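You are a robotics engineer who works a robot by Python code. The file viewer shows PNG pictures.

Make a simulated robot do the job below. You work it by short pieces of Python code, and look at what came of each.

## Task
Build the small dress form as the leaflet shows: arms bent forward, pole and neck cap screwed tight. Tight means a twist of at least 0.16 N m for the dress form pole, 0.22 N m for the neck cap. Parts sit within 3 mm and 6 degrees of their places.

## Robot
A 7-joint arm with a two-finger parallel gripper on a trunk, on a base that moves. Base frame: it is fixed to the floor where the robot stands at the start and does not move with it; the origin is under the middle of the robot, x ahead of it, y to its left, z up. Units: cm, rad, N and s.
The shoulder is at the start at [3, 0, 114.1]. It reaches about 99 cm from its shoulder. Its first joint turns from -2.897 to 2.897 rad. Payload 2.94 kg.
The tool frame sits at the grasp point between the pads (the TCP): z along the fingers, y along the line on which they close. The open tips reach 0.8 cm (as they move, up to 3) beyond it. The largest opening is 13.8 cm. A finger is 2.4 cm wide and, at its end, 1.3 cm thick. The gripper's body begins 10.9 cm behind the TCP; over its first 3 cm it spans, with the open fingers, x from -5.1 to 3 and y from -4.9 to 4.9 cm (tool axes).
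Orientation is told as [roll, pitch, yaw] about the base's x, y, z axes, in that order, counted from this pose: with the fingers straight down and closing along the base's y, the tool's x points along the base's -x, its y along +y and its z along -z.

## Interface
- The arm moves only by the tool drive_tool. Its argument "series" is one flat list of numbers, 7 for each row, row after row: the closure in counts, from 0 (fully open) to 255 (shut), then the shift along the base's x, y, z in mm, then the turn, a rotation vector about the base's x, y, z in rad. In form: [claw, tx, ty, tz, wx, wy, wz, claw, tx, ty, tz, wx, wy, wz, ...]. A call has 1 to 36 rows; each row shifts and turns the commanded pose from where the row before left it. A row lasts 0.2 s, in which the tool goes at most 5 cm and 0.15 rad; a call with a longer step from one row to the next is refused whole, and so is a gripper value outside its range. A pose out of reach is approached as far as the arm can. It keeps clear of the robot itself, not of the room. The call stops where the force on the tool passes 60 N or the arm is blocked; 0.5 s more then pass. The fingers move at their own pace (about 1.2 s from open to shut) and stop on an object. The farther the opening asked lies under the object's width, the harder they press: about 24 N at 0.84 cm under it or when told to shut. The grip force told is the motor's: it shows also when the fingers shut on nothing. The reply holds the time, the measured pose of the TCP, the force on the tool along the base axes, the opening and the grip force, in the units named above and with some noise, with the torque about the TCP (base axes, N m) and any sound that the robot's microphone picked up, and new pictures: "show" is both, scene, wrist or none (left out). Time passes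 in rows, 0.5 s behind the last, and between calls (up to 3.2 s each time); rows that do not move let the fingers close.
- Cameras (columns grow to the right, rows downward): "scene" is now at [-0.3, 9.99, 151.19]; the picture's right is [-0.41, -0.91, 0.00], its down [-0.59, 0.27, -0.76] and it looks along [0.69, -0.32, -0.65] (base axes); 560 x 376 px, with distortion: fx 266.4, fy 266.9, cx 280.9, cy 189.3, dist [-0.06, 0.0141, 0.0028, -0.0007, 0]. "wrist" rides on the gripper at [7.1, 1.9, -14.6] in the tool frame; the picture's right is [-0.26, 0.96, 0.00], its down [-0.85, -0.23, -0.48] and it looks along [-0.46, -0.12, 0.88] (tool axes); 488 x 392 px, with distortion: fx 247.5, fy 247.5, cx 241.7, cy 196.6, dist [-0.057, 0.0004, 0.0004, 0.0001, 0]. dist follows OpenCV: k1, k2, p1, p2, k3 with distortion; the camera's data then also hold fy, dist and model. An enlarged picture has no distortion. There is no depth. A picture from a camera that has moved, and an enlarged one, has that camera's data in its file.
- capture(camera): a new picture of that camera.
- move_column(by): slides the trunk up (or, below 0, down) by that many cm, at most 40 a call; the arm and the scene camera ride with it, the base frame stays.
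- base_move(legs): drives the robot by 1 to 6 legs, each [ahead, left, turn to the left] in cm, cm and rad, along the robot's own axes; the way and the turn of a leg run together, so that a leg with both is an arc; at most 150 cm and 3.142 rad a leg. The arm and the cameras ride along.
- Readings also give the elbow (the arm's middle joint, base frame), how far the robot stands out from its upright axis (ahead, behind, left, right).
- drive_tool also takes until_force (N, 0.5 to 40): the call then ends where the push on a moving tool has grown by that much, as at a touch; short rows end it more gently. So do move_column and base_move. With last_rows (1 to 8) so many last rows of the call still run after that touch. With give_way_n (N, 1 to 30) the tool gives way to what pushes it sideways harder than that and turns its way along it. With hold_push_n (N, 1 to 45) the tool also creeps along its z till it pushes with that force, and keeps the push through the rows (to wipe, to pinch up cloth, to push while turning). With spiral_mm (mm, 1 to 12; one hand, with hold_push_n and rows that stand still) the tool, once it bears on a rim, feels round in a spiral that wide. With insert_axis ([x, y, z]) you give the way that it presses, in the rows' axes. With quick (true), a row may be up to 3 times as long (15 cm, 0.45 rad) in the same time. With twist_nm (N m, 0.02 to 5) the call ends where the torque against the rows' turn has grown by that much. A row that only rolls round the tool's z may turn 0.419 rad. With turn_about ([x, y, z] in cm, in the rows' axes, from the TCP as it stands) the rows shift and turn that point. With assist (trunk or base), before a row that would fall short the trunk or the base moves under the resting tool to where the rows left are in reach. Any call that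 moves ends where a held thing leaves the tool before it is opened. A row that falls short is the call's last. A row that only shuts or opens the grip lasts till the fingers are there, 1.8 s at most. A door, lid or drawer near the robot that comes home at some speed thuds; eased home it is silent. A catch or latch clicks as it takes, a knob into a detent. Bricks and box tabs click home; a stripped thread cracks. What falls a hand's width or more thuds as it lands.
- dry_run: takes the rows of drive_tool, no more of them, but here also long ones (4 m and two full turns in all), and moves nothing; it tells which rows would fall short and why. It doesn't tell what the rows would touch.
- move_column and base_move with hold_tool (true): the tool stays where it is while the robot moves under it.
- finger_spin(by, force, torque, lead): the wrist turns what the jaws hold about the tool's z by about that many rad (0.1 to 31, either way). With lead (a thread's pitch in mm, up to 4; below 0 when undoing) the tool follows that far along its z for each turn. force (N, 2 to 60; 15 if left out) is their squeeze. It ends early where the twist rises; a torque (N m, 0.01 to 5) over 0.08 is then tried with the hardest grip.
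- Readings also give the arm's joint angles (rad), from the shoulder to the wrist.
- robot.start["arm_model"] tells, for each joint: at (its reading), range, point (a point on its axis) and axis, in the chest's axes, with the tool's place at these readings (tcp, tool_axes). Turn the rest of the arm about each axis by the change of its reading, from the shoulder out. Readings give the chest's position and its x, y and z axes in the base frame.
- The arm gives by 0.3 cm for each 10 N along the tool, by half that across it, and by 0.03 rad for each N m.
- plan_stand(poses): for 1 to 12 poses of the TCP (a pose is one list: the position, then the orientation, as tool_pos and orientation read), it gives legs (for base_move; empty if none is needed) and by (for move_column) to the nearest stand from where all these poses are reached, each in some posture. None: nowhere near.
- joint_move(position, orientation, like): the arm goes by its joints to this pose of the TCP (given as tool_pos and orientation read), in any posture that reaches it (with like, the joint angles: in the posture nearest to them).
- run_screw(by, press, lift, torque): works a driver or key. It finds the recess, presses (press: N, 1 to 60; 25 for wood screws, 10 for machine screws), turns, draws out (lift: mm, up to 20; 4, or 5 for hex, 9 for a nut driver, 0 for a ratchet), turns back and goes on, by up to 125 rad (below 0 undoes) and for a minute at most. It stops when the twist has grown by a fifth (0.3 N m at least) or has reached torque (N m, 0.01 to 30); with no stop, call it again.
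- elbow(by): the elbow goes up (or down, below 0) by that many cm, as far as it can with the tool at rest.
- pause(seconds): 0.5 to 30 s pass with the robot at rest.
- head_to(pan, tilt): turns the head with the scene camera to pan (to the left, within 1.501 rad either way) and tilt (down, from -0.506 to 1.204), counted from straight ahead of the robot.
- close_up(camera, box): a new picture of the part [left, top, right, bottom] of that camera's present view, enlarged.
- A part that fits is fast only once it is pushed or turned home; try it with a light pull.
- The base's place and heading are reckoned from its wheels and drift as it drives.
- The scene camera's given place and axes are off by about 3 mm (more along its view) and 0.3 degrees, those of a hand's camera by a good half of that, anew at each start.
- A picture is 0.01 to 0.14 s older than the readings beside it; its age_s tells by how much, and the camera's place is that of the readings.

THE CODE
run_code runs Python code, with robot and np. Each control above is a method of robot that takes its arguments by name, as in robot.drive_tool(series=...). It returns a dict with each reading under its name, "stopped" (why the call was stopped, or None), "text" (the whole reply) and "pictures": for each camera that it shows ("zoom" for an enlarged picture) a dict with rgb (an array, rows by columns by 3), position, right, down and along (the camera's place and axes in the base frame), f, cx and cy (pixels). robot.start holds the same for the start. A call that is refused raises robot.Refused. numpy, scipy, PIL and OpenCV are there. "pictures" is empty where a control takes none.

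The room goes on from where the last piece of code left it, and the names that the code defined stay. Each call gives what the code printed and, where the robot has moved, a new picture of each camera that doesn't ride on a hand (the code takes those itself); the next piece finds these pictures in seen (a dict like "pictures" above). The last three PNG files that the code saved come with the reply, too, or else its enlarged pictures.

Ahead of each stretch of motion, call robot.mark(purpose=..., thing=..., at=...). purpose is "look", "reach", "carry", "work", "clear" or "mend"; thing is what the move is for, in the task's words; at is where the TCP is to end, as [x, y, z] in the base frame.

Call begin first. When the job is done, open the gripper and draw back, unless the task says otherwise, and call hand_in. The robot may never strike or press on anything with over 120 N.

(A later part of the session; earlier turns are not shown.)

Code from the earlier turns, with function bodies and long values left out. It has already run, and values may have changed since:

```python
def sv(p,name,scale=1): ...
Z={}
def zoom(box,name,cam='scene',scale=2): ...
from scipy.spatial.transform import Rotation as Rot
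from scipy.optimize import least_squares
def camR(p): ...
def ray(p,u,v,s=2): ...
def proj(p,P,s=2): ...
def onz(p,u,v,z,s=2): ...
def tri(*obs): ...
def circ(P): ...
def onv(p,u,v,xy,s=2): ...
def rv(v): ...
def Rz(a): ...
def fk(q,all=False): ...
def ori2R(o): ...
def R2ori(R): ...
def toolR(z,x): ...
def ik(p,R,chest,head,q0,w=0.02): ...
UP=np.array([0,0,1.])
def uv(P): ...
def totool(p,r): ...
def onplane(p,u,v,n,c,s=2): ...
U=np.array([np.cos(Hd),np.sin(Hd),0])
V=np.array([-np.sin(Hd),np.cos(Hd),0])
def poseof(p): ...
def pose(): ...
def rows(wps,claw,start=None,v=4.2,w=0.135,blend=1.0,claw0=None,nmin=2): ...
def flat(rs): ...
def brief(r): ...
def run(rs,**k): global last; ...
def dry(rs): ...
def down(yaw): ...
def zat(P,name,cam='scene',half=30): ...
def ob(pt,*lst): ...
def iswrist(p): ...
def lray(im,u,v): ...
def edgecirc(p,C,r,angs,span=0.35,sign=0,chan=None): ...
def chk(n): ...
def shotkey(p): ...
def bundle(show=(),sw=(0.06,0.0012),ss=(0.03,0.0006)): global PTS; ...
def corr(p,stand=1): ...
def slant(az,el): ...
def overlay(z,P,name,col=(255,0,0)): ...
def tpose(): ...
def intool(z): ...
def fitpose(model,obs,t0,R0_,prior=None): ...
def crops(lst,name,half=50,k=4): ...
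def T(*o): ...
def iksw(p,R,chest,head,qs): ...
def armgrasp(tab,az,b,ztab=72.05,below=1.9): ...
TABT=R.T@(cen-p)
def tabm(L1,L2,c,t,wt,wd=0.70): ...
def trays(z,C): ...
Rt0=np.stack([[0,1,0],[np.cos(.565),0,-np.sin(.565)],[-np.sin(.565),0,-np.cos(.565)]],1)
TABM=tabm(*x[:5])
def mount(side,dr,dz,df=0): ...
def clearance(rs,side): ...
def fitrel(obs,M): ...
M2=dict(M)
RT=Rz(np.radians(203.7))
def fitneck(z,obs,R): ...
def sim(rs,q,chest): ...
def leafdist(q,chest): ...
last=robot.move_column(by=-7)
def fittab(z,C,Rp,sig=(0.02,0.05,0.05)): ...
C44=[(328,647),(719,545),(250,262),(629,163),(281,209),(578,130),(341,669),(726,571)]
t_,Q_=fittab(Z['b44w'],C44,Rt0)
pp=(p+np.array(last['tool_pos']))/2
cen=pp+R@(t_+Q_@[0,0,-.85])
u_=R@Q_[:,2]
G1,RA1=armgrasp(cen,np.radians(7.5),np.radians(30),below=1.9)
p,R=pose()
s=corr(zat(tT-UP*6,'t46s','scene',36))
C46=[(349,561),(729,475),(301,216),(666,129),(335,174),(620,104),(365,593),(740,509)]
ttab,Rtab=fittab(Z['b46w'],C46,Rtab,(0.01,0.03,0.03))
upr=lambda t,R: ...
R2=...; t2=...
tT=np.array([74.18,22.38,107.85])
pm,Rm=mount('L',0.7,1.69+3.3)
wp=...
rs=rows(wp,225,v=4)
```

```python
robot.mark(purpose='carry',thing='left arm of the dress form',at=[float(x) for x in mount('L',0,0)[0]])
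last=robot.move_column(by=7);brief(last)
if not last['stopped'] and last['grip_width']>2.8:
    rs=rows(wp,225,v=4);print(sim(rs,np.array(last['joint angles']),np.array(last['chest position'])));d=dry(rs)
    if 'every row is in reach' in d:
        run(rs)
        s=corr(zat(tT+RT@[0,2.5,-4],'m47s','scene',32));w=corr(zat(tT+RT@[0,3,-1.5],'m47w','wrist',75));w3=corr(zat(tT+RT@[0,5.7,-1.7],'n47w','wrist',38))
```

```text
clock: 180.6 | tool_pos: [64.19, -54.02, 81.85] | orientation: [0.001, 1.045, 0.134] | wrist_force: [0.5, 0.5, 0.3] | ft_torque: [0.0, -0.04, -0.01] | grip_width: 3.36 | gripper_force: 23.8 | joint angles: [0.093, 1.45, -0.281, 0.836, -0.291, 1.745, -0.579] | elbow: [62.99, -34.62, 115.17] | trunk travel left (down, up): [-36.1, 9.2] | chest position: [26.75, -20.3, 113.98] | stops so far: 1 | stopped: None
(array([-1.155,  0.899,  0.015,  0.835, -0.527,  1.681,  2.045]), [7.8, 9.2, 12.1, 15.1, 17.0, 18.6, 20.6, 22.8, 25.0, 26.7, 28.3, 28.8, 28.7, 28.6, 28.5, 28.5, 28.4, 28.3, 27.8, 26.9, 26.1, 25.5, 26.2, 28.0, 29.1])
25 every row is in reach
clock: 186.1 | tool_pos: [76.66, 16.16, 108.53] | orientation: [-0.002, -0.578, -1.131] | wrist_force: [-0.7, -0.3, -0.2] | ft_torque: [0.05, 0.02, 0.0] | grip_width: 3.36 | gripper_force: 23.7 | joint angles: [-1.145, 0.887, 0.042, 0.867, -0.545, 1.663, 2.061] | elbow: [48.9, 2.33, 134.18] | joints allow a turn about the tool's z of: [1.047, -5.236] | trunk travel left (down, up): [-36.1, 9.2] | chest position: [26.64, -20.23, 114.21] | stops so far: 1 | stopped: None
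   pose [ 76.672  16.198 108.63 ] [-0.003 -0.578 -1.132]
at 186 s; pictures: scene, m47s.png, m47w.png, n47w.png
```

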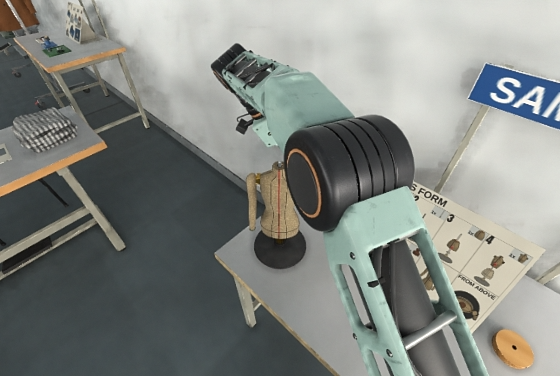

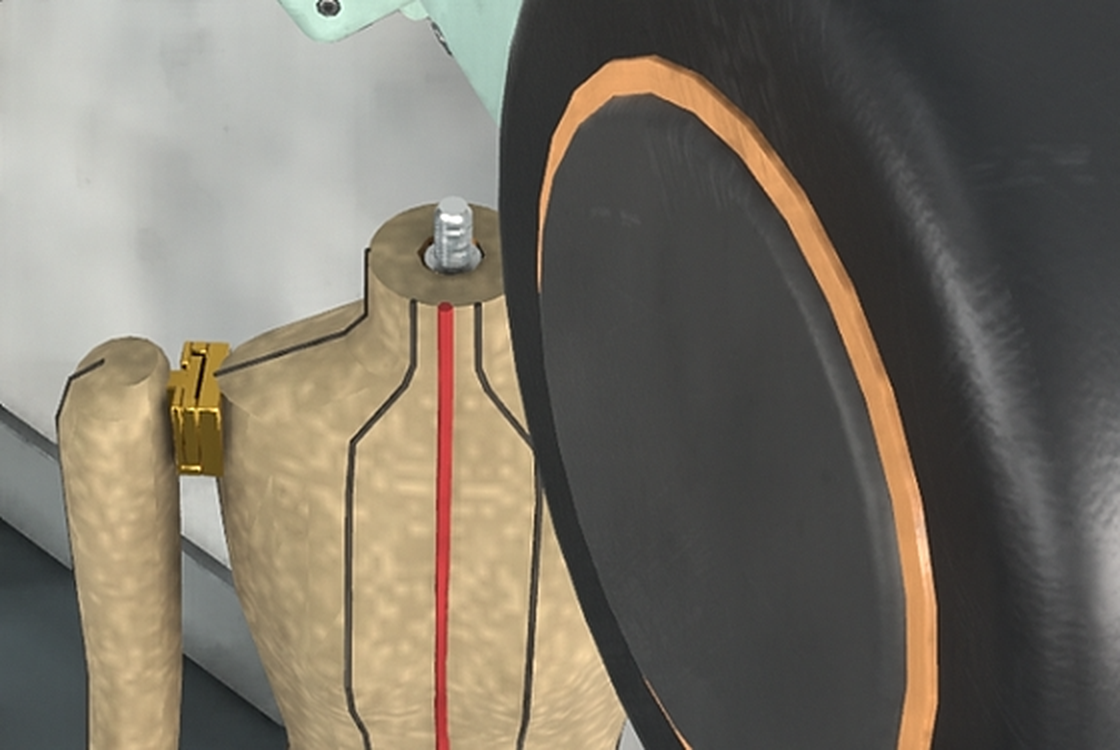

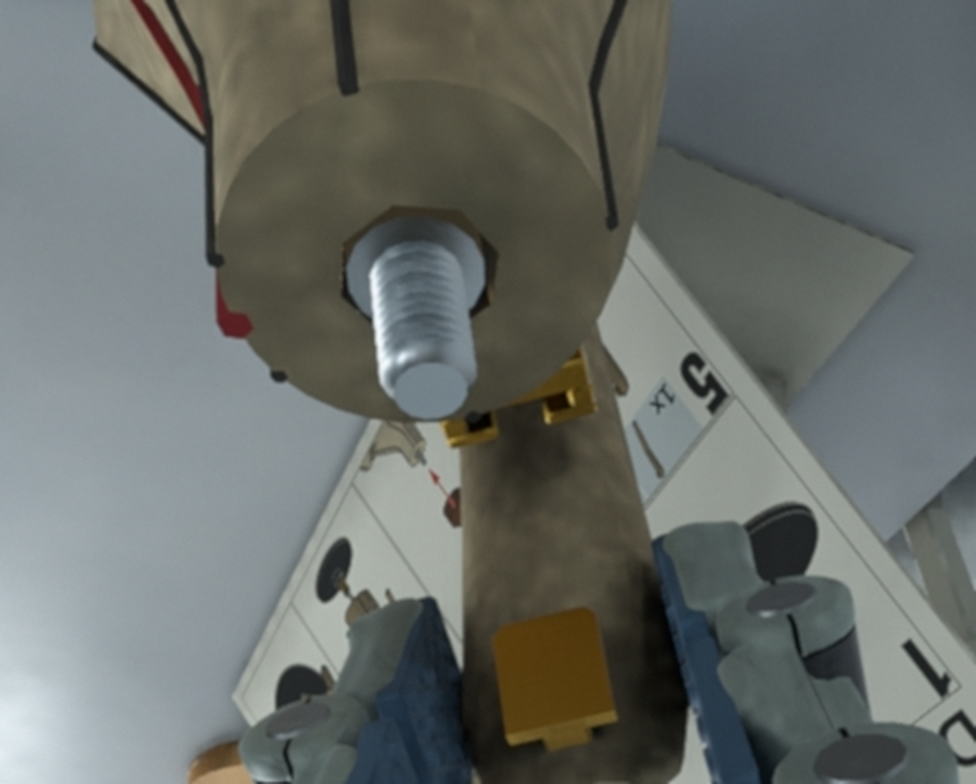

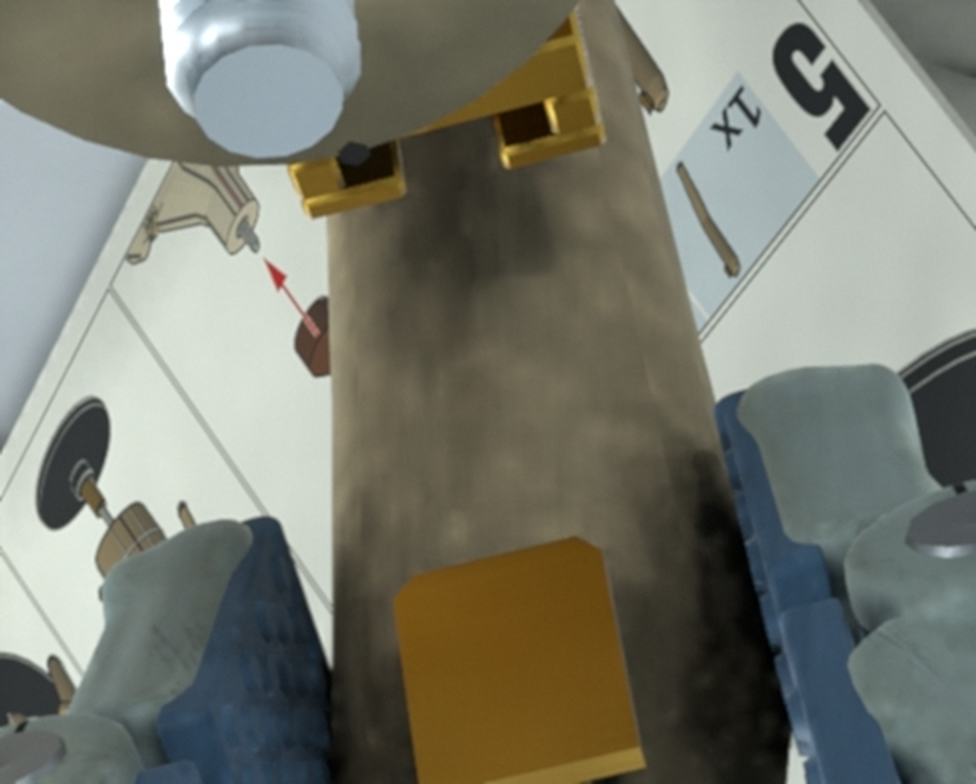

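```python
wt=intool(Z['m47w']);wt3=intool(Z['n47w'])
print(proj(wt3,ttab+TABM@Rtab.T))
R=ori2R([-0.0025,-0.578,-1.1315]);p=np.array([76.67,16.18,108.58]);Rl=R.T@RT
M4=dict(M2);M4.update(B=(-1.74,0,0),LF=(1.58,.665,0),RF=(1.58,-.665,0))
t39,Q39=fitrel([('Rneck',wt,349,90),('neckred',wt,236,326),('neck',wt,419,270),('Lneck',wt3,354,154),('Lof',wt3,311,218),('Lob',wt3,604,141),('B',wt,612,223),('LF',wt,279,377),('RF',wt,216,261),('Rbust',wt,95,45)],M4)
print(Rot.from_matrix(Q39.T@Rtab@Rz(np.pi)).as_rotvec())
M3={k:Q39.T@(onplane(wt,*q,Q39[:,2],Q39[:,2]@t39+z)-t39) for k,q,z in [('Rneck',(349,90),0),('red',(236,326),0),('LF',(279,377),0),('RF',(216,261),0),('B',(612,223),0),('stud',(431,389),1.33)]};print(M3)
RTw=R@Q39
tip=ttab+Rtab@[0,-0.123,-1.69];print('by kinematics',RT.T@(p+R@tip-tT))
```

```text
[[419.665 798.21 ]
 [638.549 748.263]
 [392.641 599.884]
 [601.531 550.264]
 [412.15  575.014]
 [576.225 535.887]
 [429.124 816.707]
 [645.115 767.624]]
res mm [ 0.344  0.336  0.464  0.381  0.497  0.298  0.539  0.46   0.467 33.443]
rot [0.016 0.004 0.008] torso world [ 74.248  21.931 107.469]
tab tip mid in torso frame [ 0.144  5.91  -0.363] tab rot [-0.005  0.032  3.136]
[-0.021 -0.003 -0.005]
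{'Rneck': array([-0.013, -1.788,  0.   ]), 'red': array([1.755, 0.003, 0.   ]), 'LF': array([1.628, 0.683, 0.   ]), 'RF': array([ 1.622, -0.686,  0.   ]), 'B': array([-1.793,  0.009,  0.   ]), 'stud': array([0.024, 0.108, 1.33 ])}
by kinematics [ 0.212  6.354 -0.651]
at 186 s; pictures: none, as the robot has not moved
```

```python
M4.update(B=(-1.724,0,0),LF=(1.566,.66,0),RF=(1.566,-.66,0),Lneck=(0,1.74,0),Rneck=(0,-1.735,0),neckred=(1.705,0,0))
t39,Q39=fitrel([('Rneck',wt,349,90),('neckred',wt,236,326),('neck',wt,419,270),('Lneck',wt3,354,154),('Lof',wt3,311,218),('Lob',wt3,604,141),('B',wt,612,223),('LF',wt,279,377),('RF',wt,216,261)],M4)
er=Rot.from_matrix(Q39.T@Rtab@Rz(np.pi)).as_rotvec();print(er)
M3={k:Q39.T@(onplane(wt,*q,Q39[:,2],Q39[:,2]@t39+z)-t39) for k,q,z in [('Rneck',(349,90),0),('red',(236,326),0),('LF',(279,377),0),('RF',(216,261),0),('B',(612,223),0),('stud',(431,389),1.33)]};print(M3)
RTw=R@Q39;tp=Q39.T@(tip-t39)
```

```text
res mm [0.042 0.131 0.427 0.08  0.14  0.031 0.116 0.052 0.02 ]
rot [ 0.002 -0.     0.002] torso world [ 74.194  22.231 107.845]
tab tip mid in torso frame [ 0.179  6.21  -0.661] tab rot [-0.003 -0.011 -3.141]
[-0.007  0.002  0.001]
{'Rneck': array([ 0.004, -1.732,  0.   ]), 'red': array([1.693, 0.005, 0.   ]), 'LF': array([1.57 , 0.665, 0.   ]), 'RF': array([ 1.566, -0.662, -0.   ]), 'B': array([-1.713,  0.003, -0.   ]), 'stud': array([0.029, 0.038, 1.33 ])}
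at 186 s; pictures: none, as the robot has not moved
```

```python
d=RT@(np.array([0,5.68,-3.5])-tp)*10;print(d)
run([[225,*(d*[.5,.5,.3]),0,0,0],[225,*(d*[.4,.4,.45]),0,0,0],[225,*(d*[.1,.1,.25]),0,0,0]])
w=corr(zat(tT+RT@[0,1,-.8],'m48w','wrist',75))
```

```text
[ -0.489   5.574 -28.39 ]
clock: 187.2 | tool_pos: [76.58, 16.95, 105.69] | orientation: [-0.004, -0.578, -1.129] | wrist_force: [0.1, 0.3, 0.3] | ft_torque: [0.02, -0.03, -0.01] | grip_width: 3.36 | gripper_force: 23.6 | joint angles: [-1.15, 0.92, 0.04, 0.885, -0.539, 1.62, 2.091] | elbow: [48.92, 2.76, 133.36] | joints allow a turn about the tool's z of: [1.047, -5.236] | trunk travel left (down, up): [-36.1, 9.2] | chest position: [26.65, -20.22, 114.21] | stops so far: 1 | stopped: None
   pose [ 76.773  16.7   105.681] [-0.003 -0.577 -1.13 ]
at 187 s; pictures: scene, m48w.png
```

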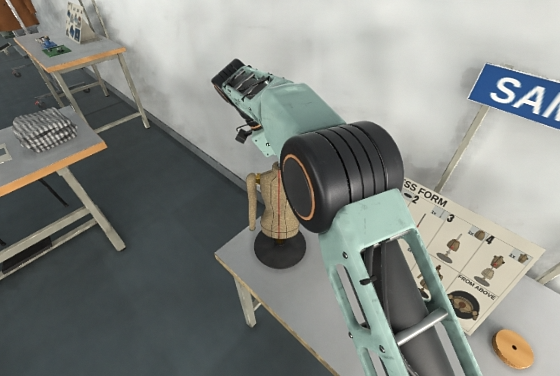

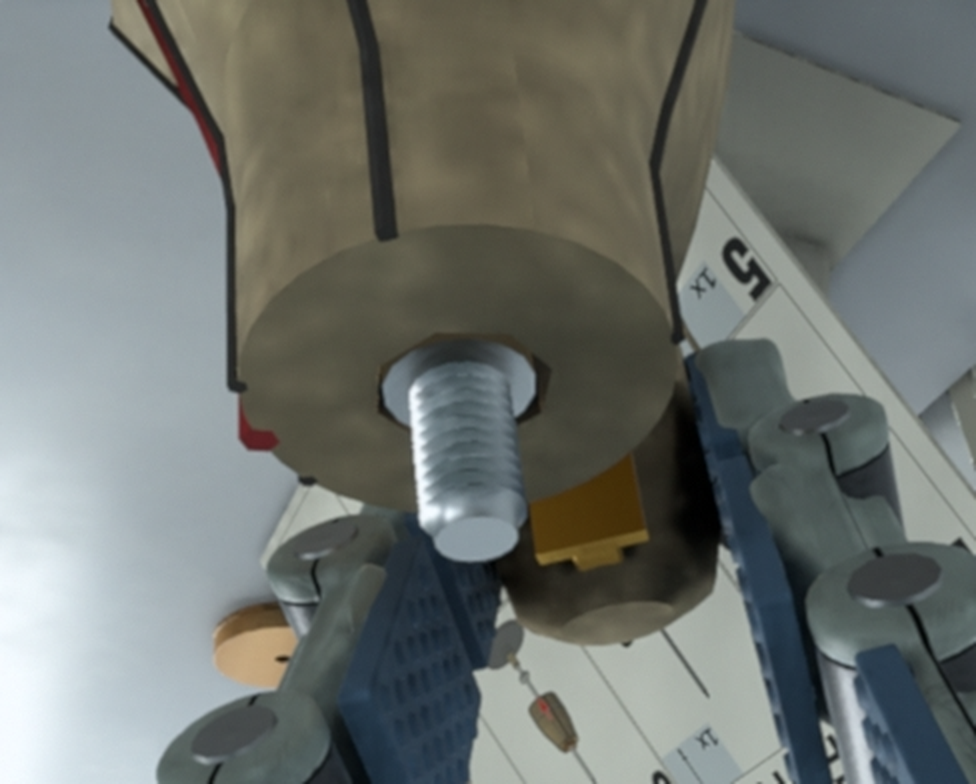

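```python
tp=fitneck(Z['m48w'],[('Rneck',387,237),('red',259,440),('LF',307,481),('RF',237,387),('B',677,339),('stud',476,539)],ori2R([-0.0035,-0.5775,-1.13]));print(tp)
d=RT@(np.array([0,5.69,0])-tp*[1,1,0])*10;print(d)
if np.linalg.norm(d)<2.5:
    run([[225,d[0],d[1],-0.3,0,0,0],[225,0,0,-0.8,0,0,0]]+[[225,0,0,-1.5,0,0,0]]*16,until_force=3.5)
    w=corr(zat(tT+RT@[0,0,-.5],'m49w','wrist',85))
```

```text
res mm [0.072 0.09  0.047 0.037 0.009 0.114]
[-0.102  5.744 -3.513]
[-1.149  0.09   0.   ]
clock: 191.3 | tool_pos: [76.64, 16.87, 103.68] | orientation: [-0.001, -0.576, -1.13] | wrist_force: [-0.5, -0.3, 1.3] | ft_torque: [0.03, 0.01, 0.0] | grip_width: 3.36 | gripper_force: 24.1 | joint angles: [-1.152, 0.932, 0.037, 0.918, -0.536, 1.58, 2.115] | elbow: [48.98, 3.17, 132.91] | joints allow a turn about the tool's z of: [1.047, -5.236] | trunk travel left (down, up): [-36.2, 9.2] | chest position: [26.64, -20.22, 114.21] | stops so far: 1 | stopped in row 18: the force on the tool changed by as much as was asked; the commanded pose now lies on the row's line, as far along as the tool got | stopped: stopped in row 18: the force on the tool changed by as much as was asked; the commanded pose now lies on the row's line, as far along as the tool got
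   pose [ 76.698  17.005 103.63 ] [-0.002 -0.575 -1.132]
at 191 s; pictures: scene, m49w.png
```

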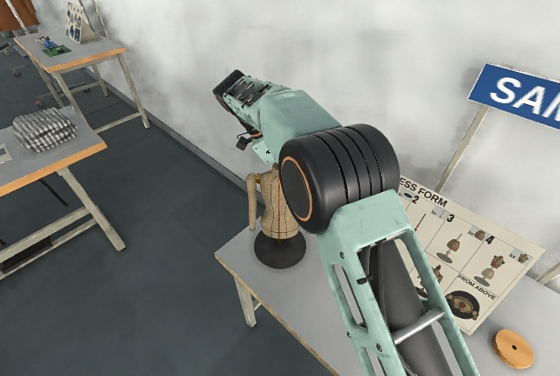

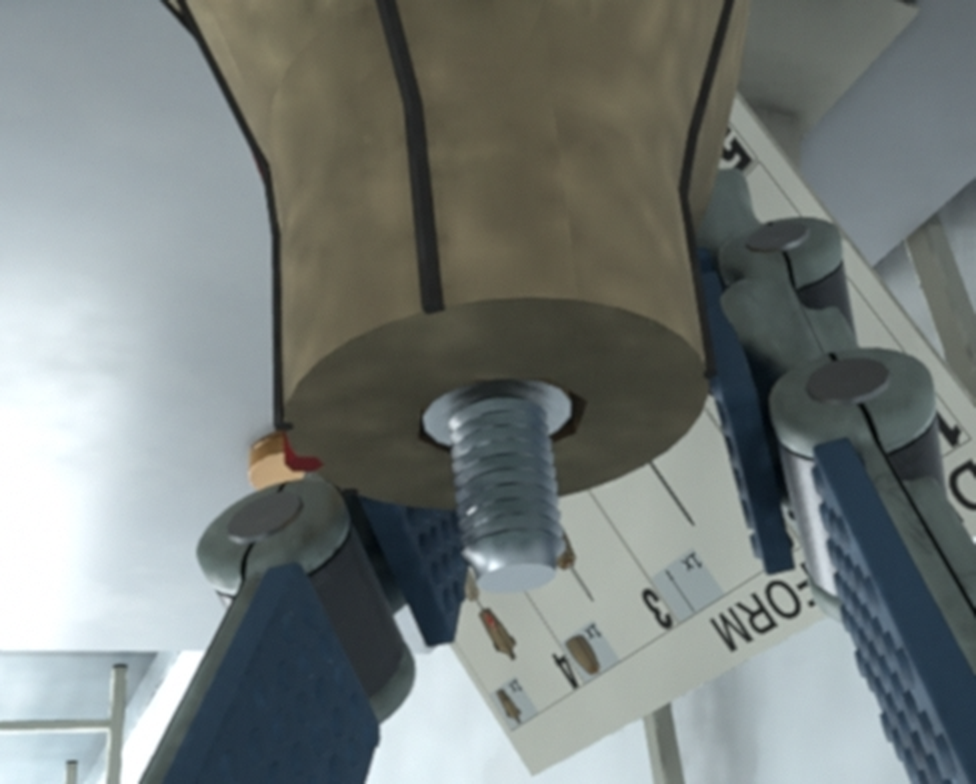

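```python
tp=fitneck(Z['m49w'],[('Rneck',433,309),('red',304,464),('LF',350,492),('RF',284,426),('B',711,374),('stud',517,577)],ori2R([-0.0015,-0.5755,-1.131]));print(tp)
if tp[2]<-5.3:
    robot.mark(purpose='work',thing='left arm of the dress form',at=[76.65,16.9,103.6])
    run([[225,0,0,-1.2,0,0,0]]*5,until_force=9)
    p,R=pose();tg=p+UP*8+RT@[0,3,0]
    robot.mark(purpose='clear',thing='left arm of the dress form',at=[float(x) for x in tg])
    run([[160,0,0,0,0,0,0]]+rows([(tg,None)],160))
    w=corr(zat(tT+RT@[0,6,-4],'m50w','wrist',32));sv(robot.capture(camera='wrist')['pictures']['wrist'],'w.png',2)
```

```text
res mm [0.059 0.064 0.065 0.032 0.078 0.071]
[-0.042  5.6   -5.551]
clock: 192.9 | tool_pos: [76.67, 16.86, 103.65] | orientation: [-0.003, -0.578, -1.13] | wrist_force: [-1.1, 0.2, 1.6] | ft_torque: [-0.03, 0.0, -0.01] | grip_width: 3.36 | gripper_force: 24.0 | joint angles: [-1.152, 0.934, 0.035, 0.918, -0.536, 1.58, 2.114] | elbow: [49.4, 2.93, 132.62] | joints allow a turn about the tool's z of: [1.047, -5.236] | trunk travel left (down, up): [-36.2, 9.2] | chest position: [26.63, -20.23, 114.21] | stops so far: 1 | stopped in row 5: the force on the tool changed by as much as was asked; the commanded pose now lies on the row's line, as far along as the tool got | stopped: stopped in row 5: the force on the tool changed by as much as was asked; the commanded pose now lies on the row's line, as far along as the tool got
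   pose [ 76.723  16.994 103.603] [-0.001 -0.575 -1.132]
clock: 194.7 | tool_pos: [77.84, 14.22, 111.62] | orientation: [-0.003, -0.576, -1.13] | wrist_force: [0.9, 0.0, -0.6] | ft_torque: [0.01, -0.03, 0.0] | grip_width: 5.13 | gripper_force: 0.0 | joint angles: [-1.119, 0.836, 0.019, 0.871, -0.536, 1.681, 2.002] | elbow: [48.75, 0.97, 135.76] | joints allow a turn about the tool's z of: [1.047, -5.236] | trunk travel left (down, up): [-36.2, 9.2] | chest position: [26.65, -20.21, 114.21] | stops so far: 1 | stopped: None
   pose [ 77.951  14.153 111.57 ] [-0.002 -0.576 -1.131]
at 195 s; pictures: scene, m50w.png, w.png
```

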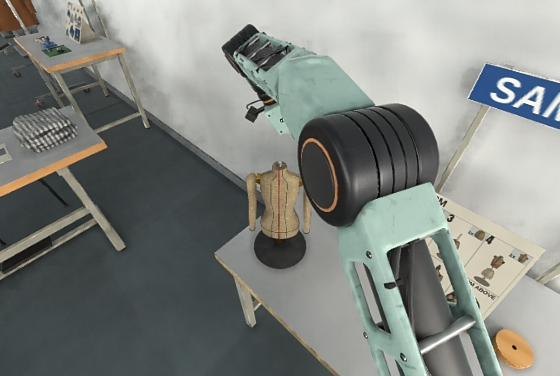

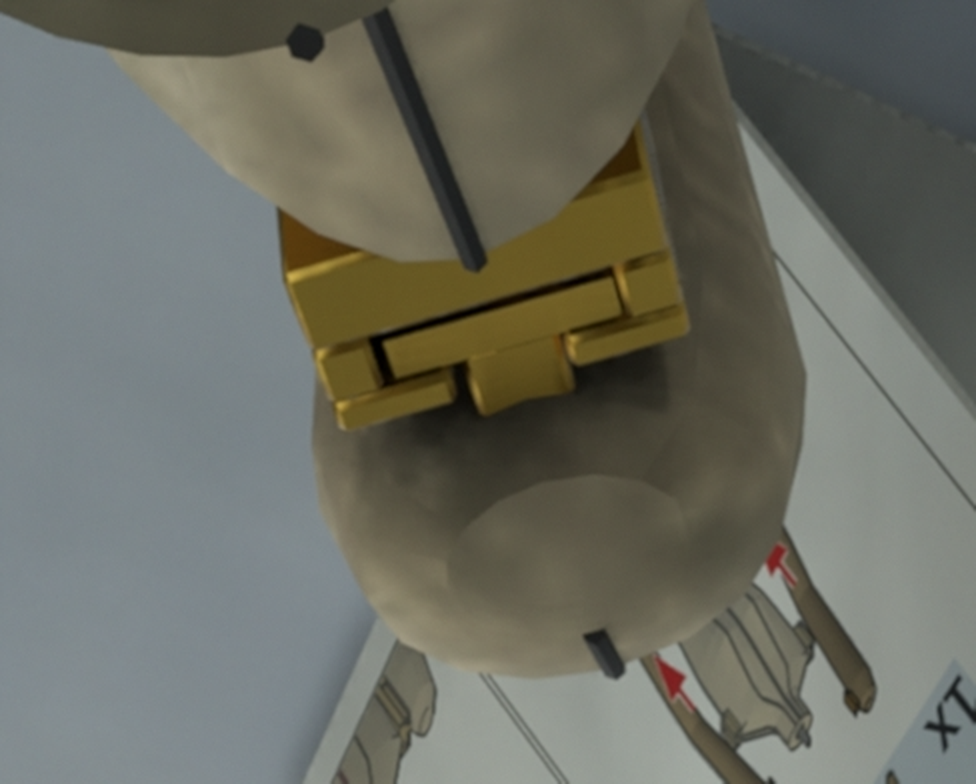

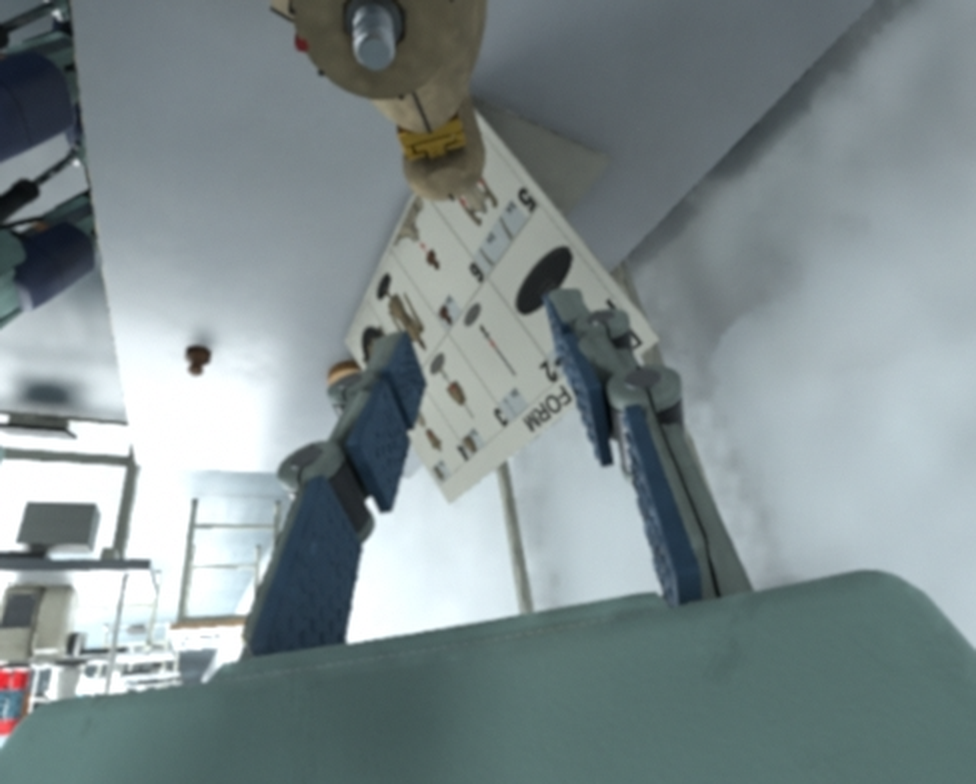

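```python
w=corr(Z['c44w'])
CAPT=onz(w,530,169,76.27);print(CAPT)
for z in (73.3,73.5,73.7):print(z,circ([onz(w,*q,z) for q in [(259,448),(290,518),(390,562),(500,567),(600,540),(660,487),(679,420)]]))
print(circ([onz(w,*q,72.07) for q in [(243,575),(270,630),(350,668),(450,678),(550,655),(615,612)]]))
W=corr(robot.capture(camera='wrist')['pictures']['wrist']);print(proj(W,CAPT))
YC=1.0
rs=rows([(U*64+V*8+UP*106,down(-0.2)),([CAPT[0]+1,CAPT[1]+4,90],down(0.85)),([CAPT[0],CAPT[1],83],down(YC))],150)
q=np.array(last['joint angles']);ch=np.array(last['chest position'])
q,o=sim(rs,q,ch);print(q,min(o));q,o=sim([[0,0,0,-13,0,0,0]]*6,q,ch);print(q)
r2=rows([([CAPT[0],CAPT[1],86],down(1.1)),(U*60+V*5+UP*110,down(2.1)),(tT+UP*8,down(2.9)),(tT+UP*5.5,down(2.9))],225,start=(np.array([CAPT[0],CAPT[1],75.2]),down(YC)));print(sim(r2,q,ch))
d=dry(rs+[[150,0,0,-13,0,0,0]]*6)
```

```text
[ 50.397 -41.38   76.27 ]
73.3 (array([ 50.255, -41.328]), np.float64(1.861211188271613), np.float64(0.02651258651442734))
73.5 (array([ 50.477, -41.422]), np.float64(1.843277094677437), np.float64(0.02625711888630633))
73.7 (array([ 50.698, -41.516]), np.float64(1.8253430010832095), np.float64(0.0260016512580743))
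(array([ 50.398, -41.409]), np.float64(1.847819954966575), np.float64(0.04257997739750086))
[[196.196 375.944]]
[ 0.465  0.495 -0.049  2.489  0.147  0.161 -1.923] 25.2
[ 0.523  0.773  0.012  2.426  0.148 -0.057 -1.933]
(array([-0.796,  0.8  ,  0.581,  0.853, -0.405,  1.578, -1.948]), [23.3, 24.1, 25.6, 26.5, 27.0, 27.6, 28.8, 30.1, 31.2, 32.4, 33.5, 34.7, 35.8, 36.1, 35.9, 35.7, 35.5, 35.3, 35.1, 35.4, 36.1, 37.1, 37.2, 36.9])
26 every row is in reach
at 195 s; pictures: scene
```

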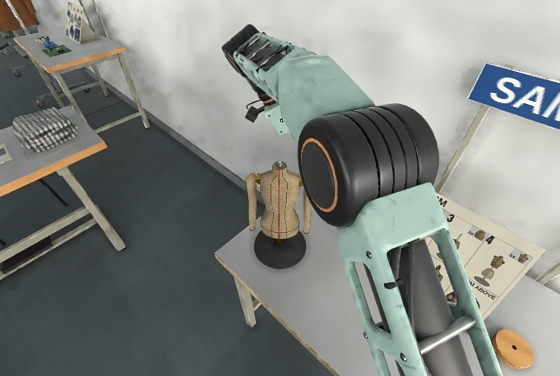

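```python
robot.mark(purpose='reach',thing='neck cap',at=[float(CAPT[0]),float(CAPT[1]),75.2])
run(rs)
w=corr(zat(CAPT-UP*1.5,'c51w','wrist',45));overlay(Z['c51w'],[CAPT],'c51w')
s=corr(zat(tT-UP*10,'t51s','scene',50));s2=corr(zat(tT,'n51s','scene',12))
```

```text
clock: 199.1 | tool_pos: [50.25, -41.32, 82.93] | orientation: [-0.002, -0.012, 1.0] | wrist_force: [0.3, 0.2, -0.4] | ft_torque: [-0.03, -0.01, -0.01] | grip_width: 5.74 | gripper_force: 0.1 | joint angles: [0.468, 0.497, -0.052, 2.487, 0.218, 0.164, -2.0] | elbow: [44.52, -34.58, 144.18] | joints allow a turn about the tool's z of: [6.109, -2.443] | trunk travel left (down, up): [-36.2, 9.2] | chest position: [26.65, -20.21, 114.21] | stops so far: 1 | stopped: None
   pose [ 50.331 -41.428  82.988] [-0.003 -0.01   0.998]
at 199 s; pictures: scene, c51w.png, t51s.png, n51s.png
```

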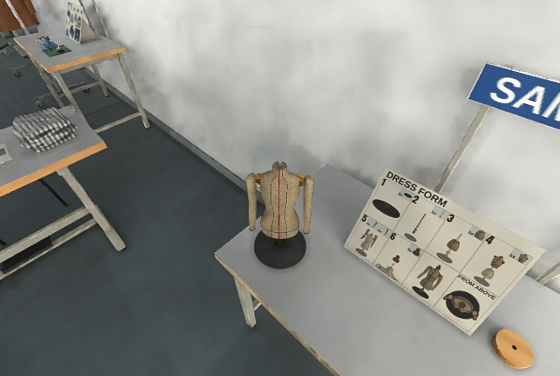

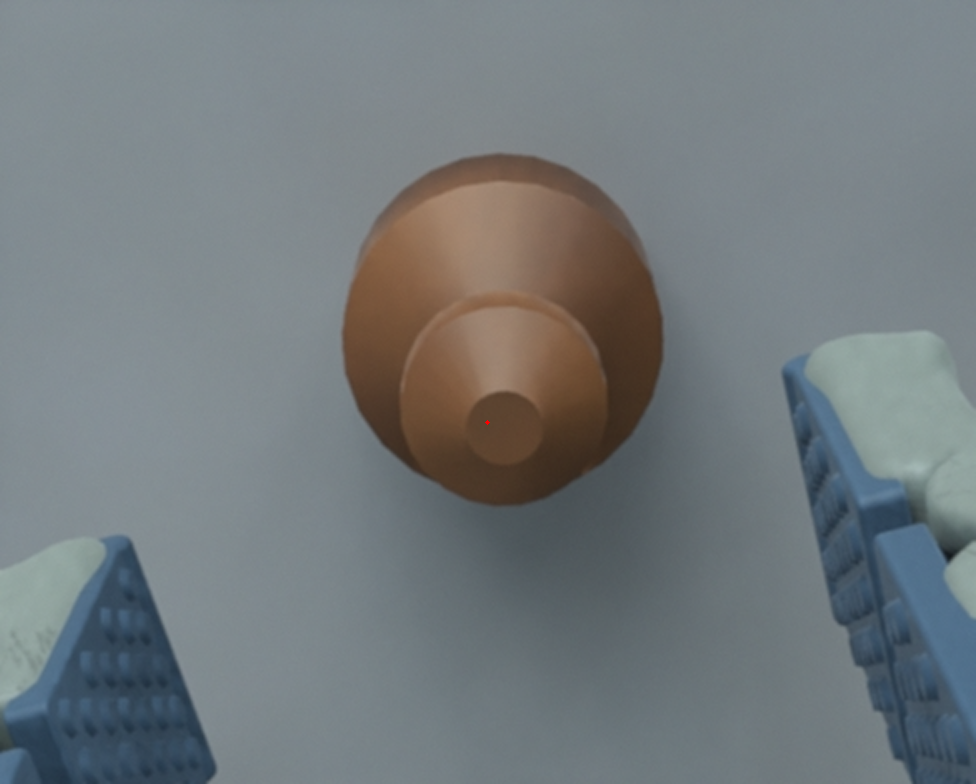

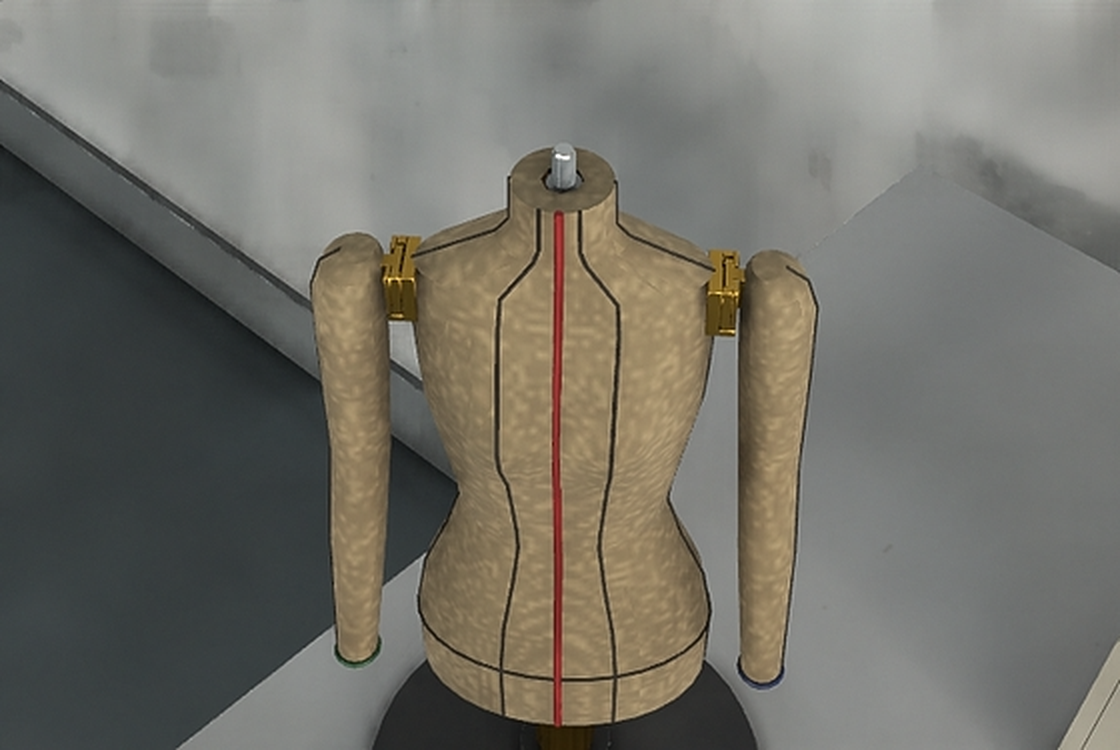

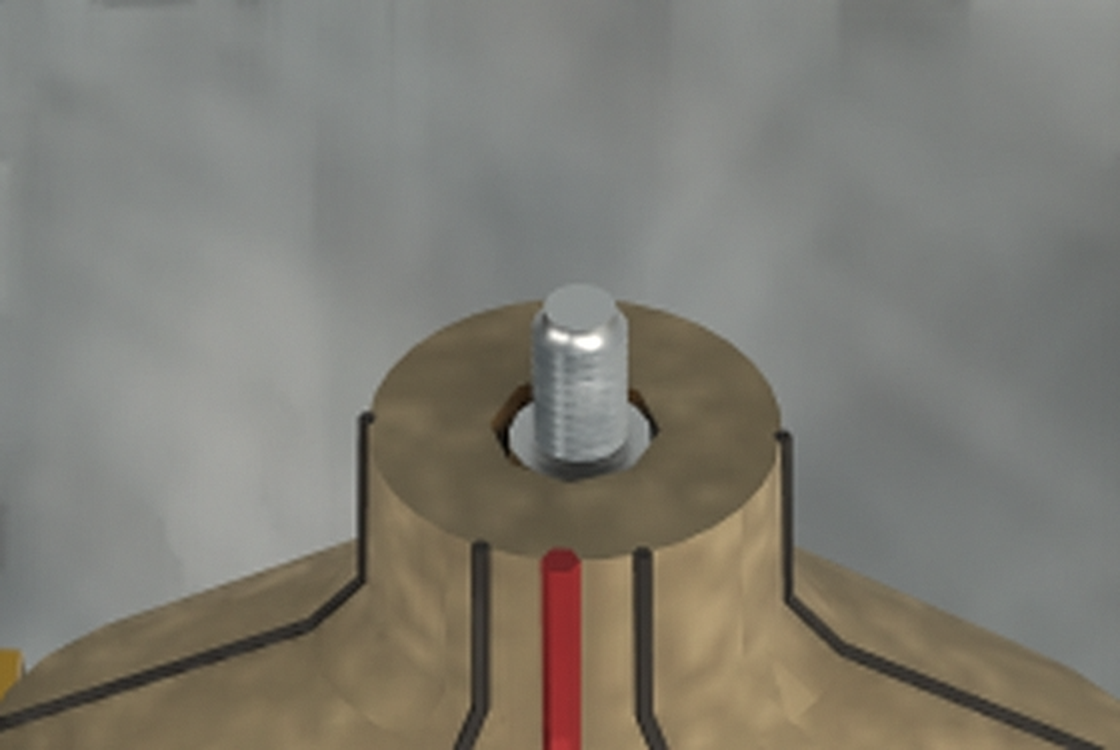

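```python
p,R=pose();c=onz(w,504,427,76.27);print(c,'stud',onz(s2,579,306,109.15))
tg=np.array([c[0],c[1],75.2])
run(rows([(tg,down(YC))],160,start=(p,rv(Rot.from_matrix(down(0.999)@R.T).as_rotvec()*0.3)@R),claw0=150,v=2.2))
w=corr(zat(c-UP*1.5,'c52w','wrist',70));p,R=pose();overlay(Z['c52w'],[c,p+R@[0,0,p[2]-76.27]],'c52w')
```

```text
[ 50.323 -41.215  76.27 ] stud [ 74.232  22.317 109.15 ]
clock: 200.9 | tool_pos: [50.17, -41.1, 75.17] | orientation: [0.005, 0.002, 1.001] | wrist_force: [0.1, -0.1, 0.0] | ft_torque: [-0.03, 0.04, 0.0] | grip_width: 5.21 | gripper_force: 0.1 | joint angles: [0.51, 0.773, 0.01, 2.426, 0.208, -0.054, -1.979] | elbow: [49.21, -40.44, 137.6] | joints allow a turn about the tool's z of: [6.283, -2.793] | trunk travel left (down, up): [-36.2, 9.2] | chest position: [26.65, -20.22, 114.21] | stops so far: 1 | stopped: None
   pose [ 50.303 -41.241  75.173] [0.004 0.001 0.997]
at 201 s; pictures: scene, c52w.png
```

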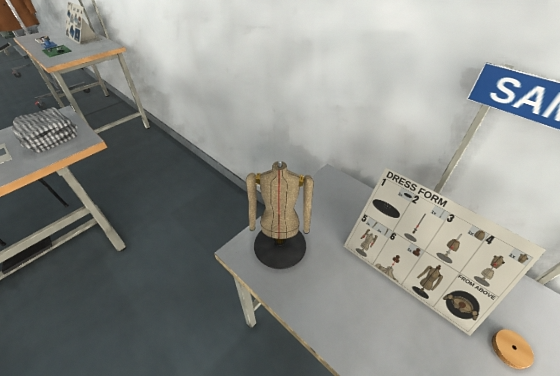

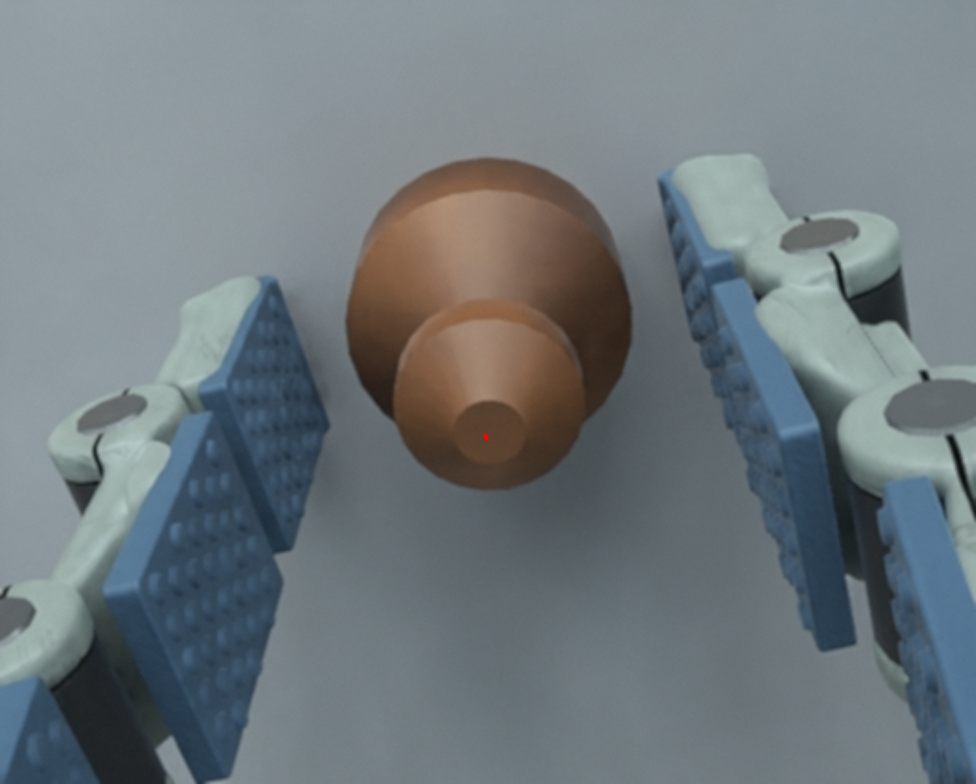

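```python
run([[175,0,0,0,0,0,0],[215,0,0,0,0,0,0],[215,0,0,0,0,0,0]])
p,R=pose();ST=np.array([74.22,22.32,0])
rs=rows([(p+UP*11,down(1.05)),(U*60+V*5+UP*110,down(2.1)),(ST+UP*117.5,down(3.05)),(ST+UP*114.4,down(3.1))],215,start=(p,rv(Rot.from_matrix(down(0.999)@R.T).as_rotvec()*0.5)@R))
d=dry(rs)
if last['grip_width']>3 and 'every row is in reach' in d:
    robot.mark(purpose='carry',thing='neck cap',at=[74.22,22.32,111.7])
    run(rs)
    p,R=pose();s=corr(zat(ST+UP*111,'c53s','scene',18));w=corr(zat(p-UP*2,'c53w','wrist',70))
```

```text
clock: 202.0 | tool_pos: [50.17, -41.1, 75.17] | orientation: [0.005, 0.002, 1.0] | wrist_force: [0.3, 0.4, 0.1] | mean force: [-0.06, -0.14, -0.25] | ft_torque: [-0.01, -0.02, -0.04] | grip_width: 3.69 | gripper_force: 24.1 | joint angles: [0.508, 0.773, 0.009, 2.424, 0.209, -0.054, -1.979] | elbow: [49.21, -40.44, 137.6] | joints allow a turn about the tool's z of: [6.283, -2.793] | trunk travel left (down, up): [-36.2, 9.2] | chest position: [26.65, -20.22, 114.21] | stops so far: 1 | stopped: None
   pose [ 50.308 -41.251  75.168] [0.004 0.002 0.996]
24 every row is in reach
clock: 207.3 | tool_pos: [74.13, 22.52, 114.42] | orientation: [-0.004, 0.0, 3.107] | wrist_force: [-0.2, -0.1, 1.4] | ft_torque: [-0.01, 0.04, 0.02] | grip_width: 3.69 | gripper_force: 23.8 | joint angles: [-0.826, 0.798, 0.525, 0.81, -0.365, 1.602, -2.178] | elbow: [52.39, -4.88, 137.44] | joints allow a turn about the tool's z of: [5.411, -0.873] | trunk travel left (down, up): [-36.2, 9.2] | chest position: [26.65, -20.22, 114.22] | stops so far: 1 | stopped: None
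   pose [ 74.177  22.523 114.455] [-0.003 -0.001  3.104]
at 207 s; pictures: scene, c53s.png, c53w.png
```

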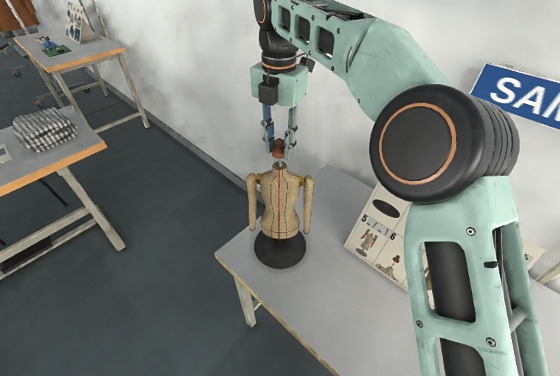

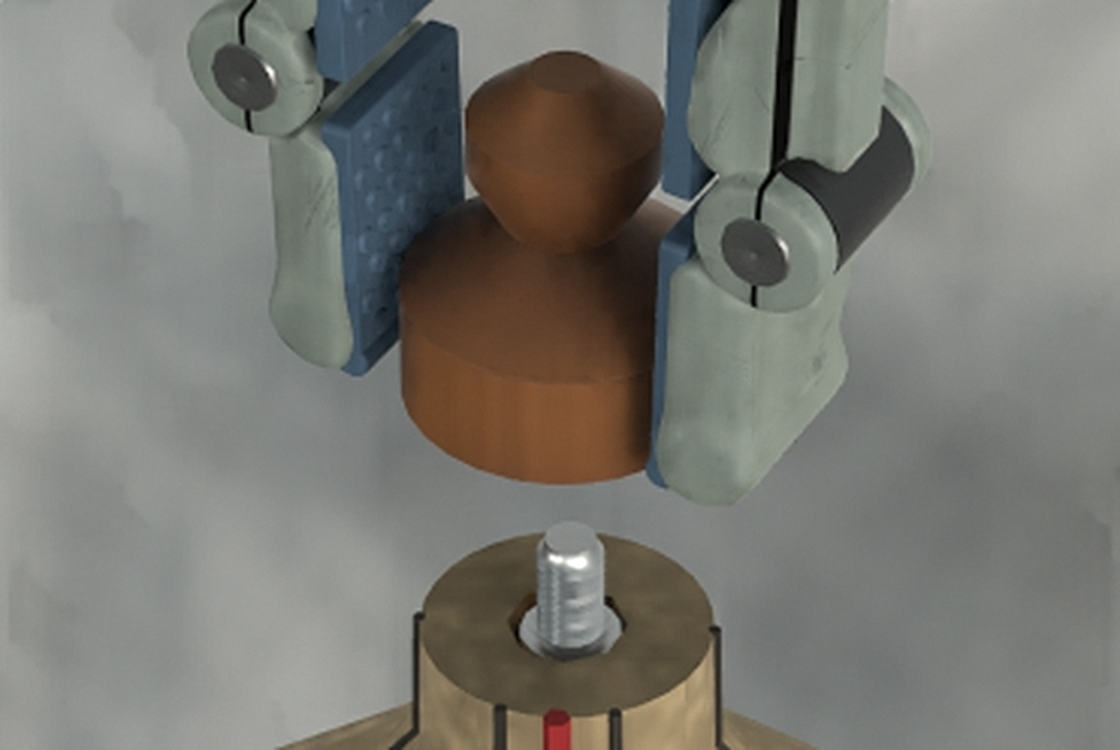

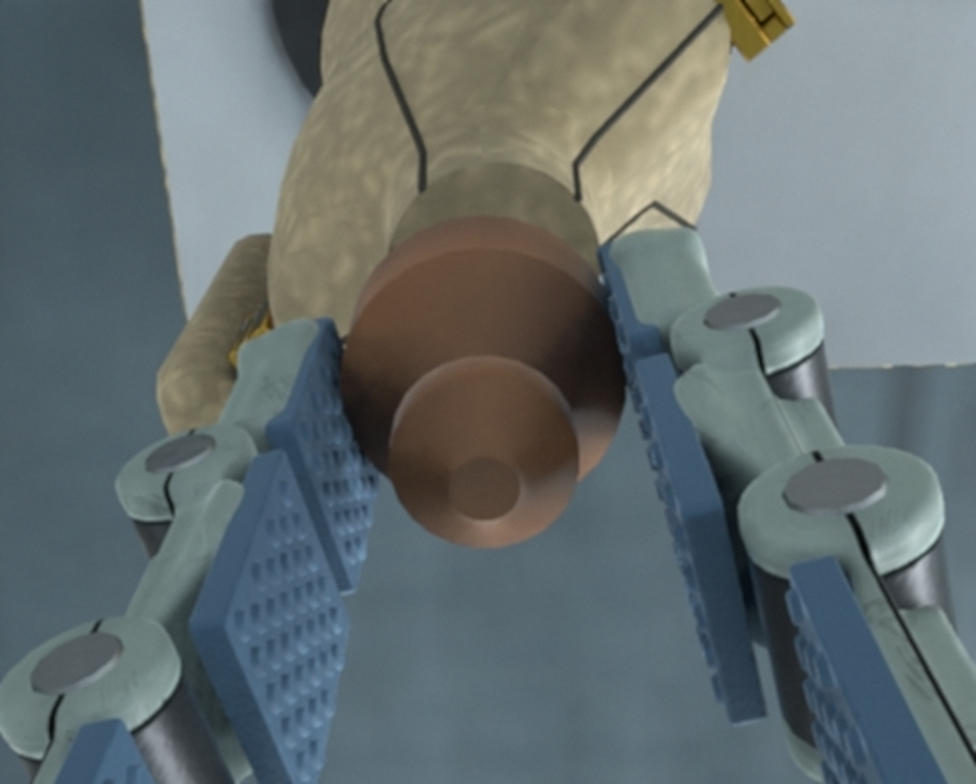

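```python
c=tri((s,565,71),(w,485,488));ln=tri((s,716,629),(w,578,198));sd_=onz(s,571,539,ln[0][2]+1.3);print(c,ln,sd_)
print('neck w',circ([onz(w,*q,ln[0][2]) for q in [(391,240),(440,178),(495,162),(550,177),(596,235)]]),'neck s',circ([onz(s,*q,ln[0][2]) for q in [(422,615),(460,685),(560,715),(670,690),(713,625),(660,552),(480,550)]]))
zb=c[0][2]-4.2;print('cap bottom s',circ([onz(s,*q,zb) for q in [(403,398),(430,443),(490,474),(560,484),(640,472)]]),'w',circ([onz(w,*q,zb) for q in [(363,290),(410,238),(485,216),(560,238),(603,285)]]))
```

```text
(array([ 74.301,  22.436, 115.632]), array([0.064, 0.064])) (array([ 74.869,  20.767, 107.895]), array([0.087, 0.087])) [ 74.173  22.242 109.195]
neck w (array([74.129, 22.438]), np.float64(1.7068832704858863), np.float64(0.014127031332733964)) neck s (array([74.195, 22.299]), np.float64(1.7040189258065948), np.float64(0.031011565557505838))
cap bottom s (array([74.199, 22.37 ]), np.float64(1.83132309244172), np.float64(0.01060167314596705)) w (array([74.269, 22.535]), np.float64(1.8210915864531134), np.float64(0.0061061827770301225))
at 207 s; pictures: none, as the robot has not moved
```

```python
run([[215,-1.0,-1.5,-6,0,0,0],[215,0,0,-10,0,0,0]]+[[215,0,0,-1.5,0,0,0]]*14,until_force=3.5)
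p,R=pose();s=corr(zat(ST+UP*110,'c54s','scene',18));w=corr(zat(p-UP*2,'c54w','wrist',70))
```

```text
clock: 210.8 | tool_pos: [74.19, 22.32, 111.38] | orientation: [-0.003, 0.001, 3.105] | wrist_force: [0.4, -0.3, 0.8] | ft_torque: [0.04, 0.0, 0.04] | grip_width: 3.69 | gripper_force: 24.1 | joint angles: [-0.803, 0.785, 0.525, 0.922, -0.363, 1.51, -2.161] | elbow: [52.56, -5.44, 137.56] | joints allow a turn about the tool's z of: [5.585, -0.873] | trunk travel left (down, up): [-36.2, 9.2] | chest position: [26.65, -20.21, 114.22] | stops so far: 1 | stopped in row 14: the force on the tool changed by as much as was asked; the commanded pose now lies on the row's line, as far along as the tool got | stopped: stopped in row 14: the force on the tool changed by as much as was asked; the commanded pose now lies on the row's line, as far along as the tool got
   pose [ 74.013  22.22  111.376] [-0.001  0.001  3.103]
at 211 s; pictures: scene, c54s.png, c54w.png
```

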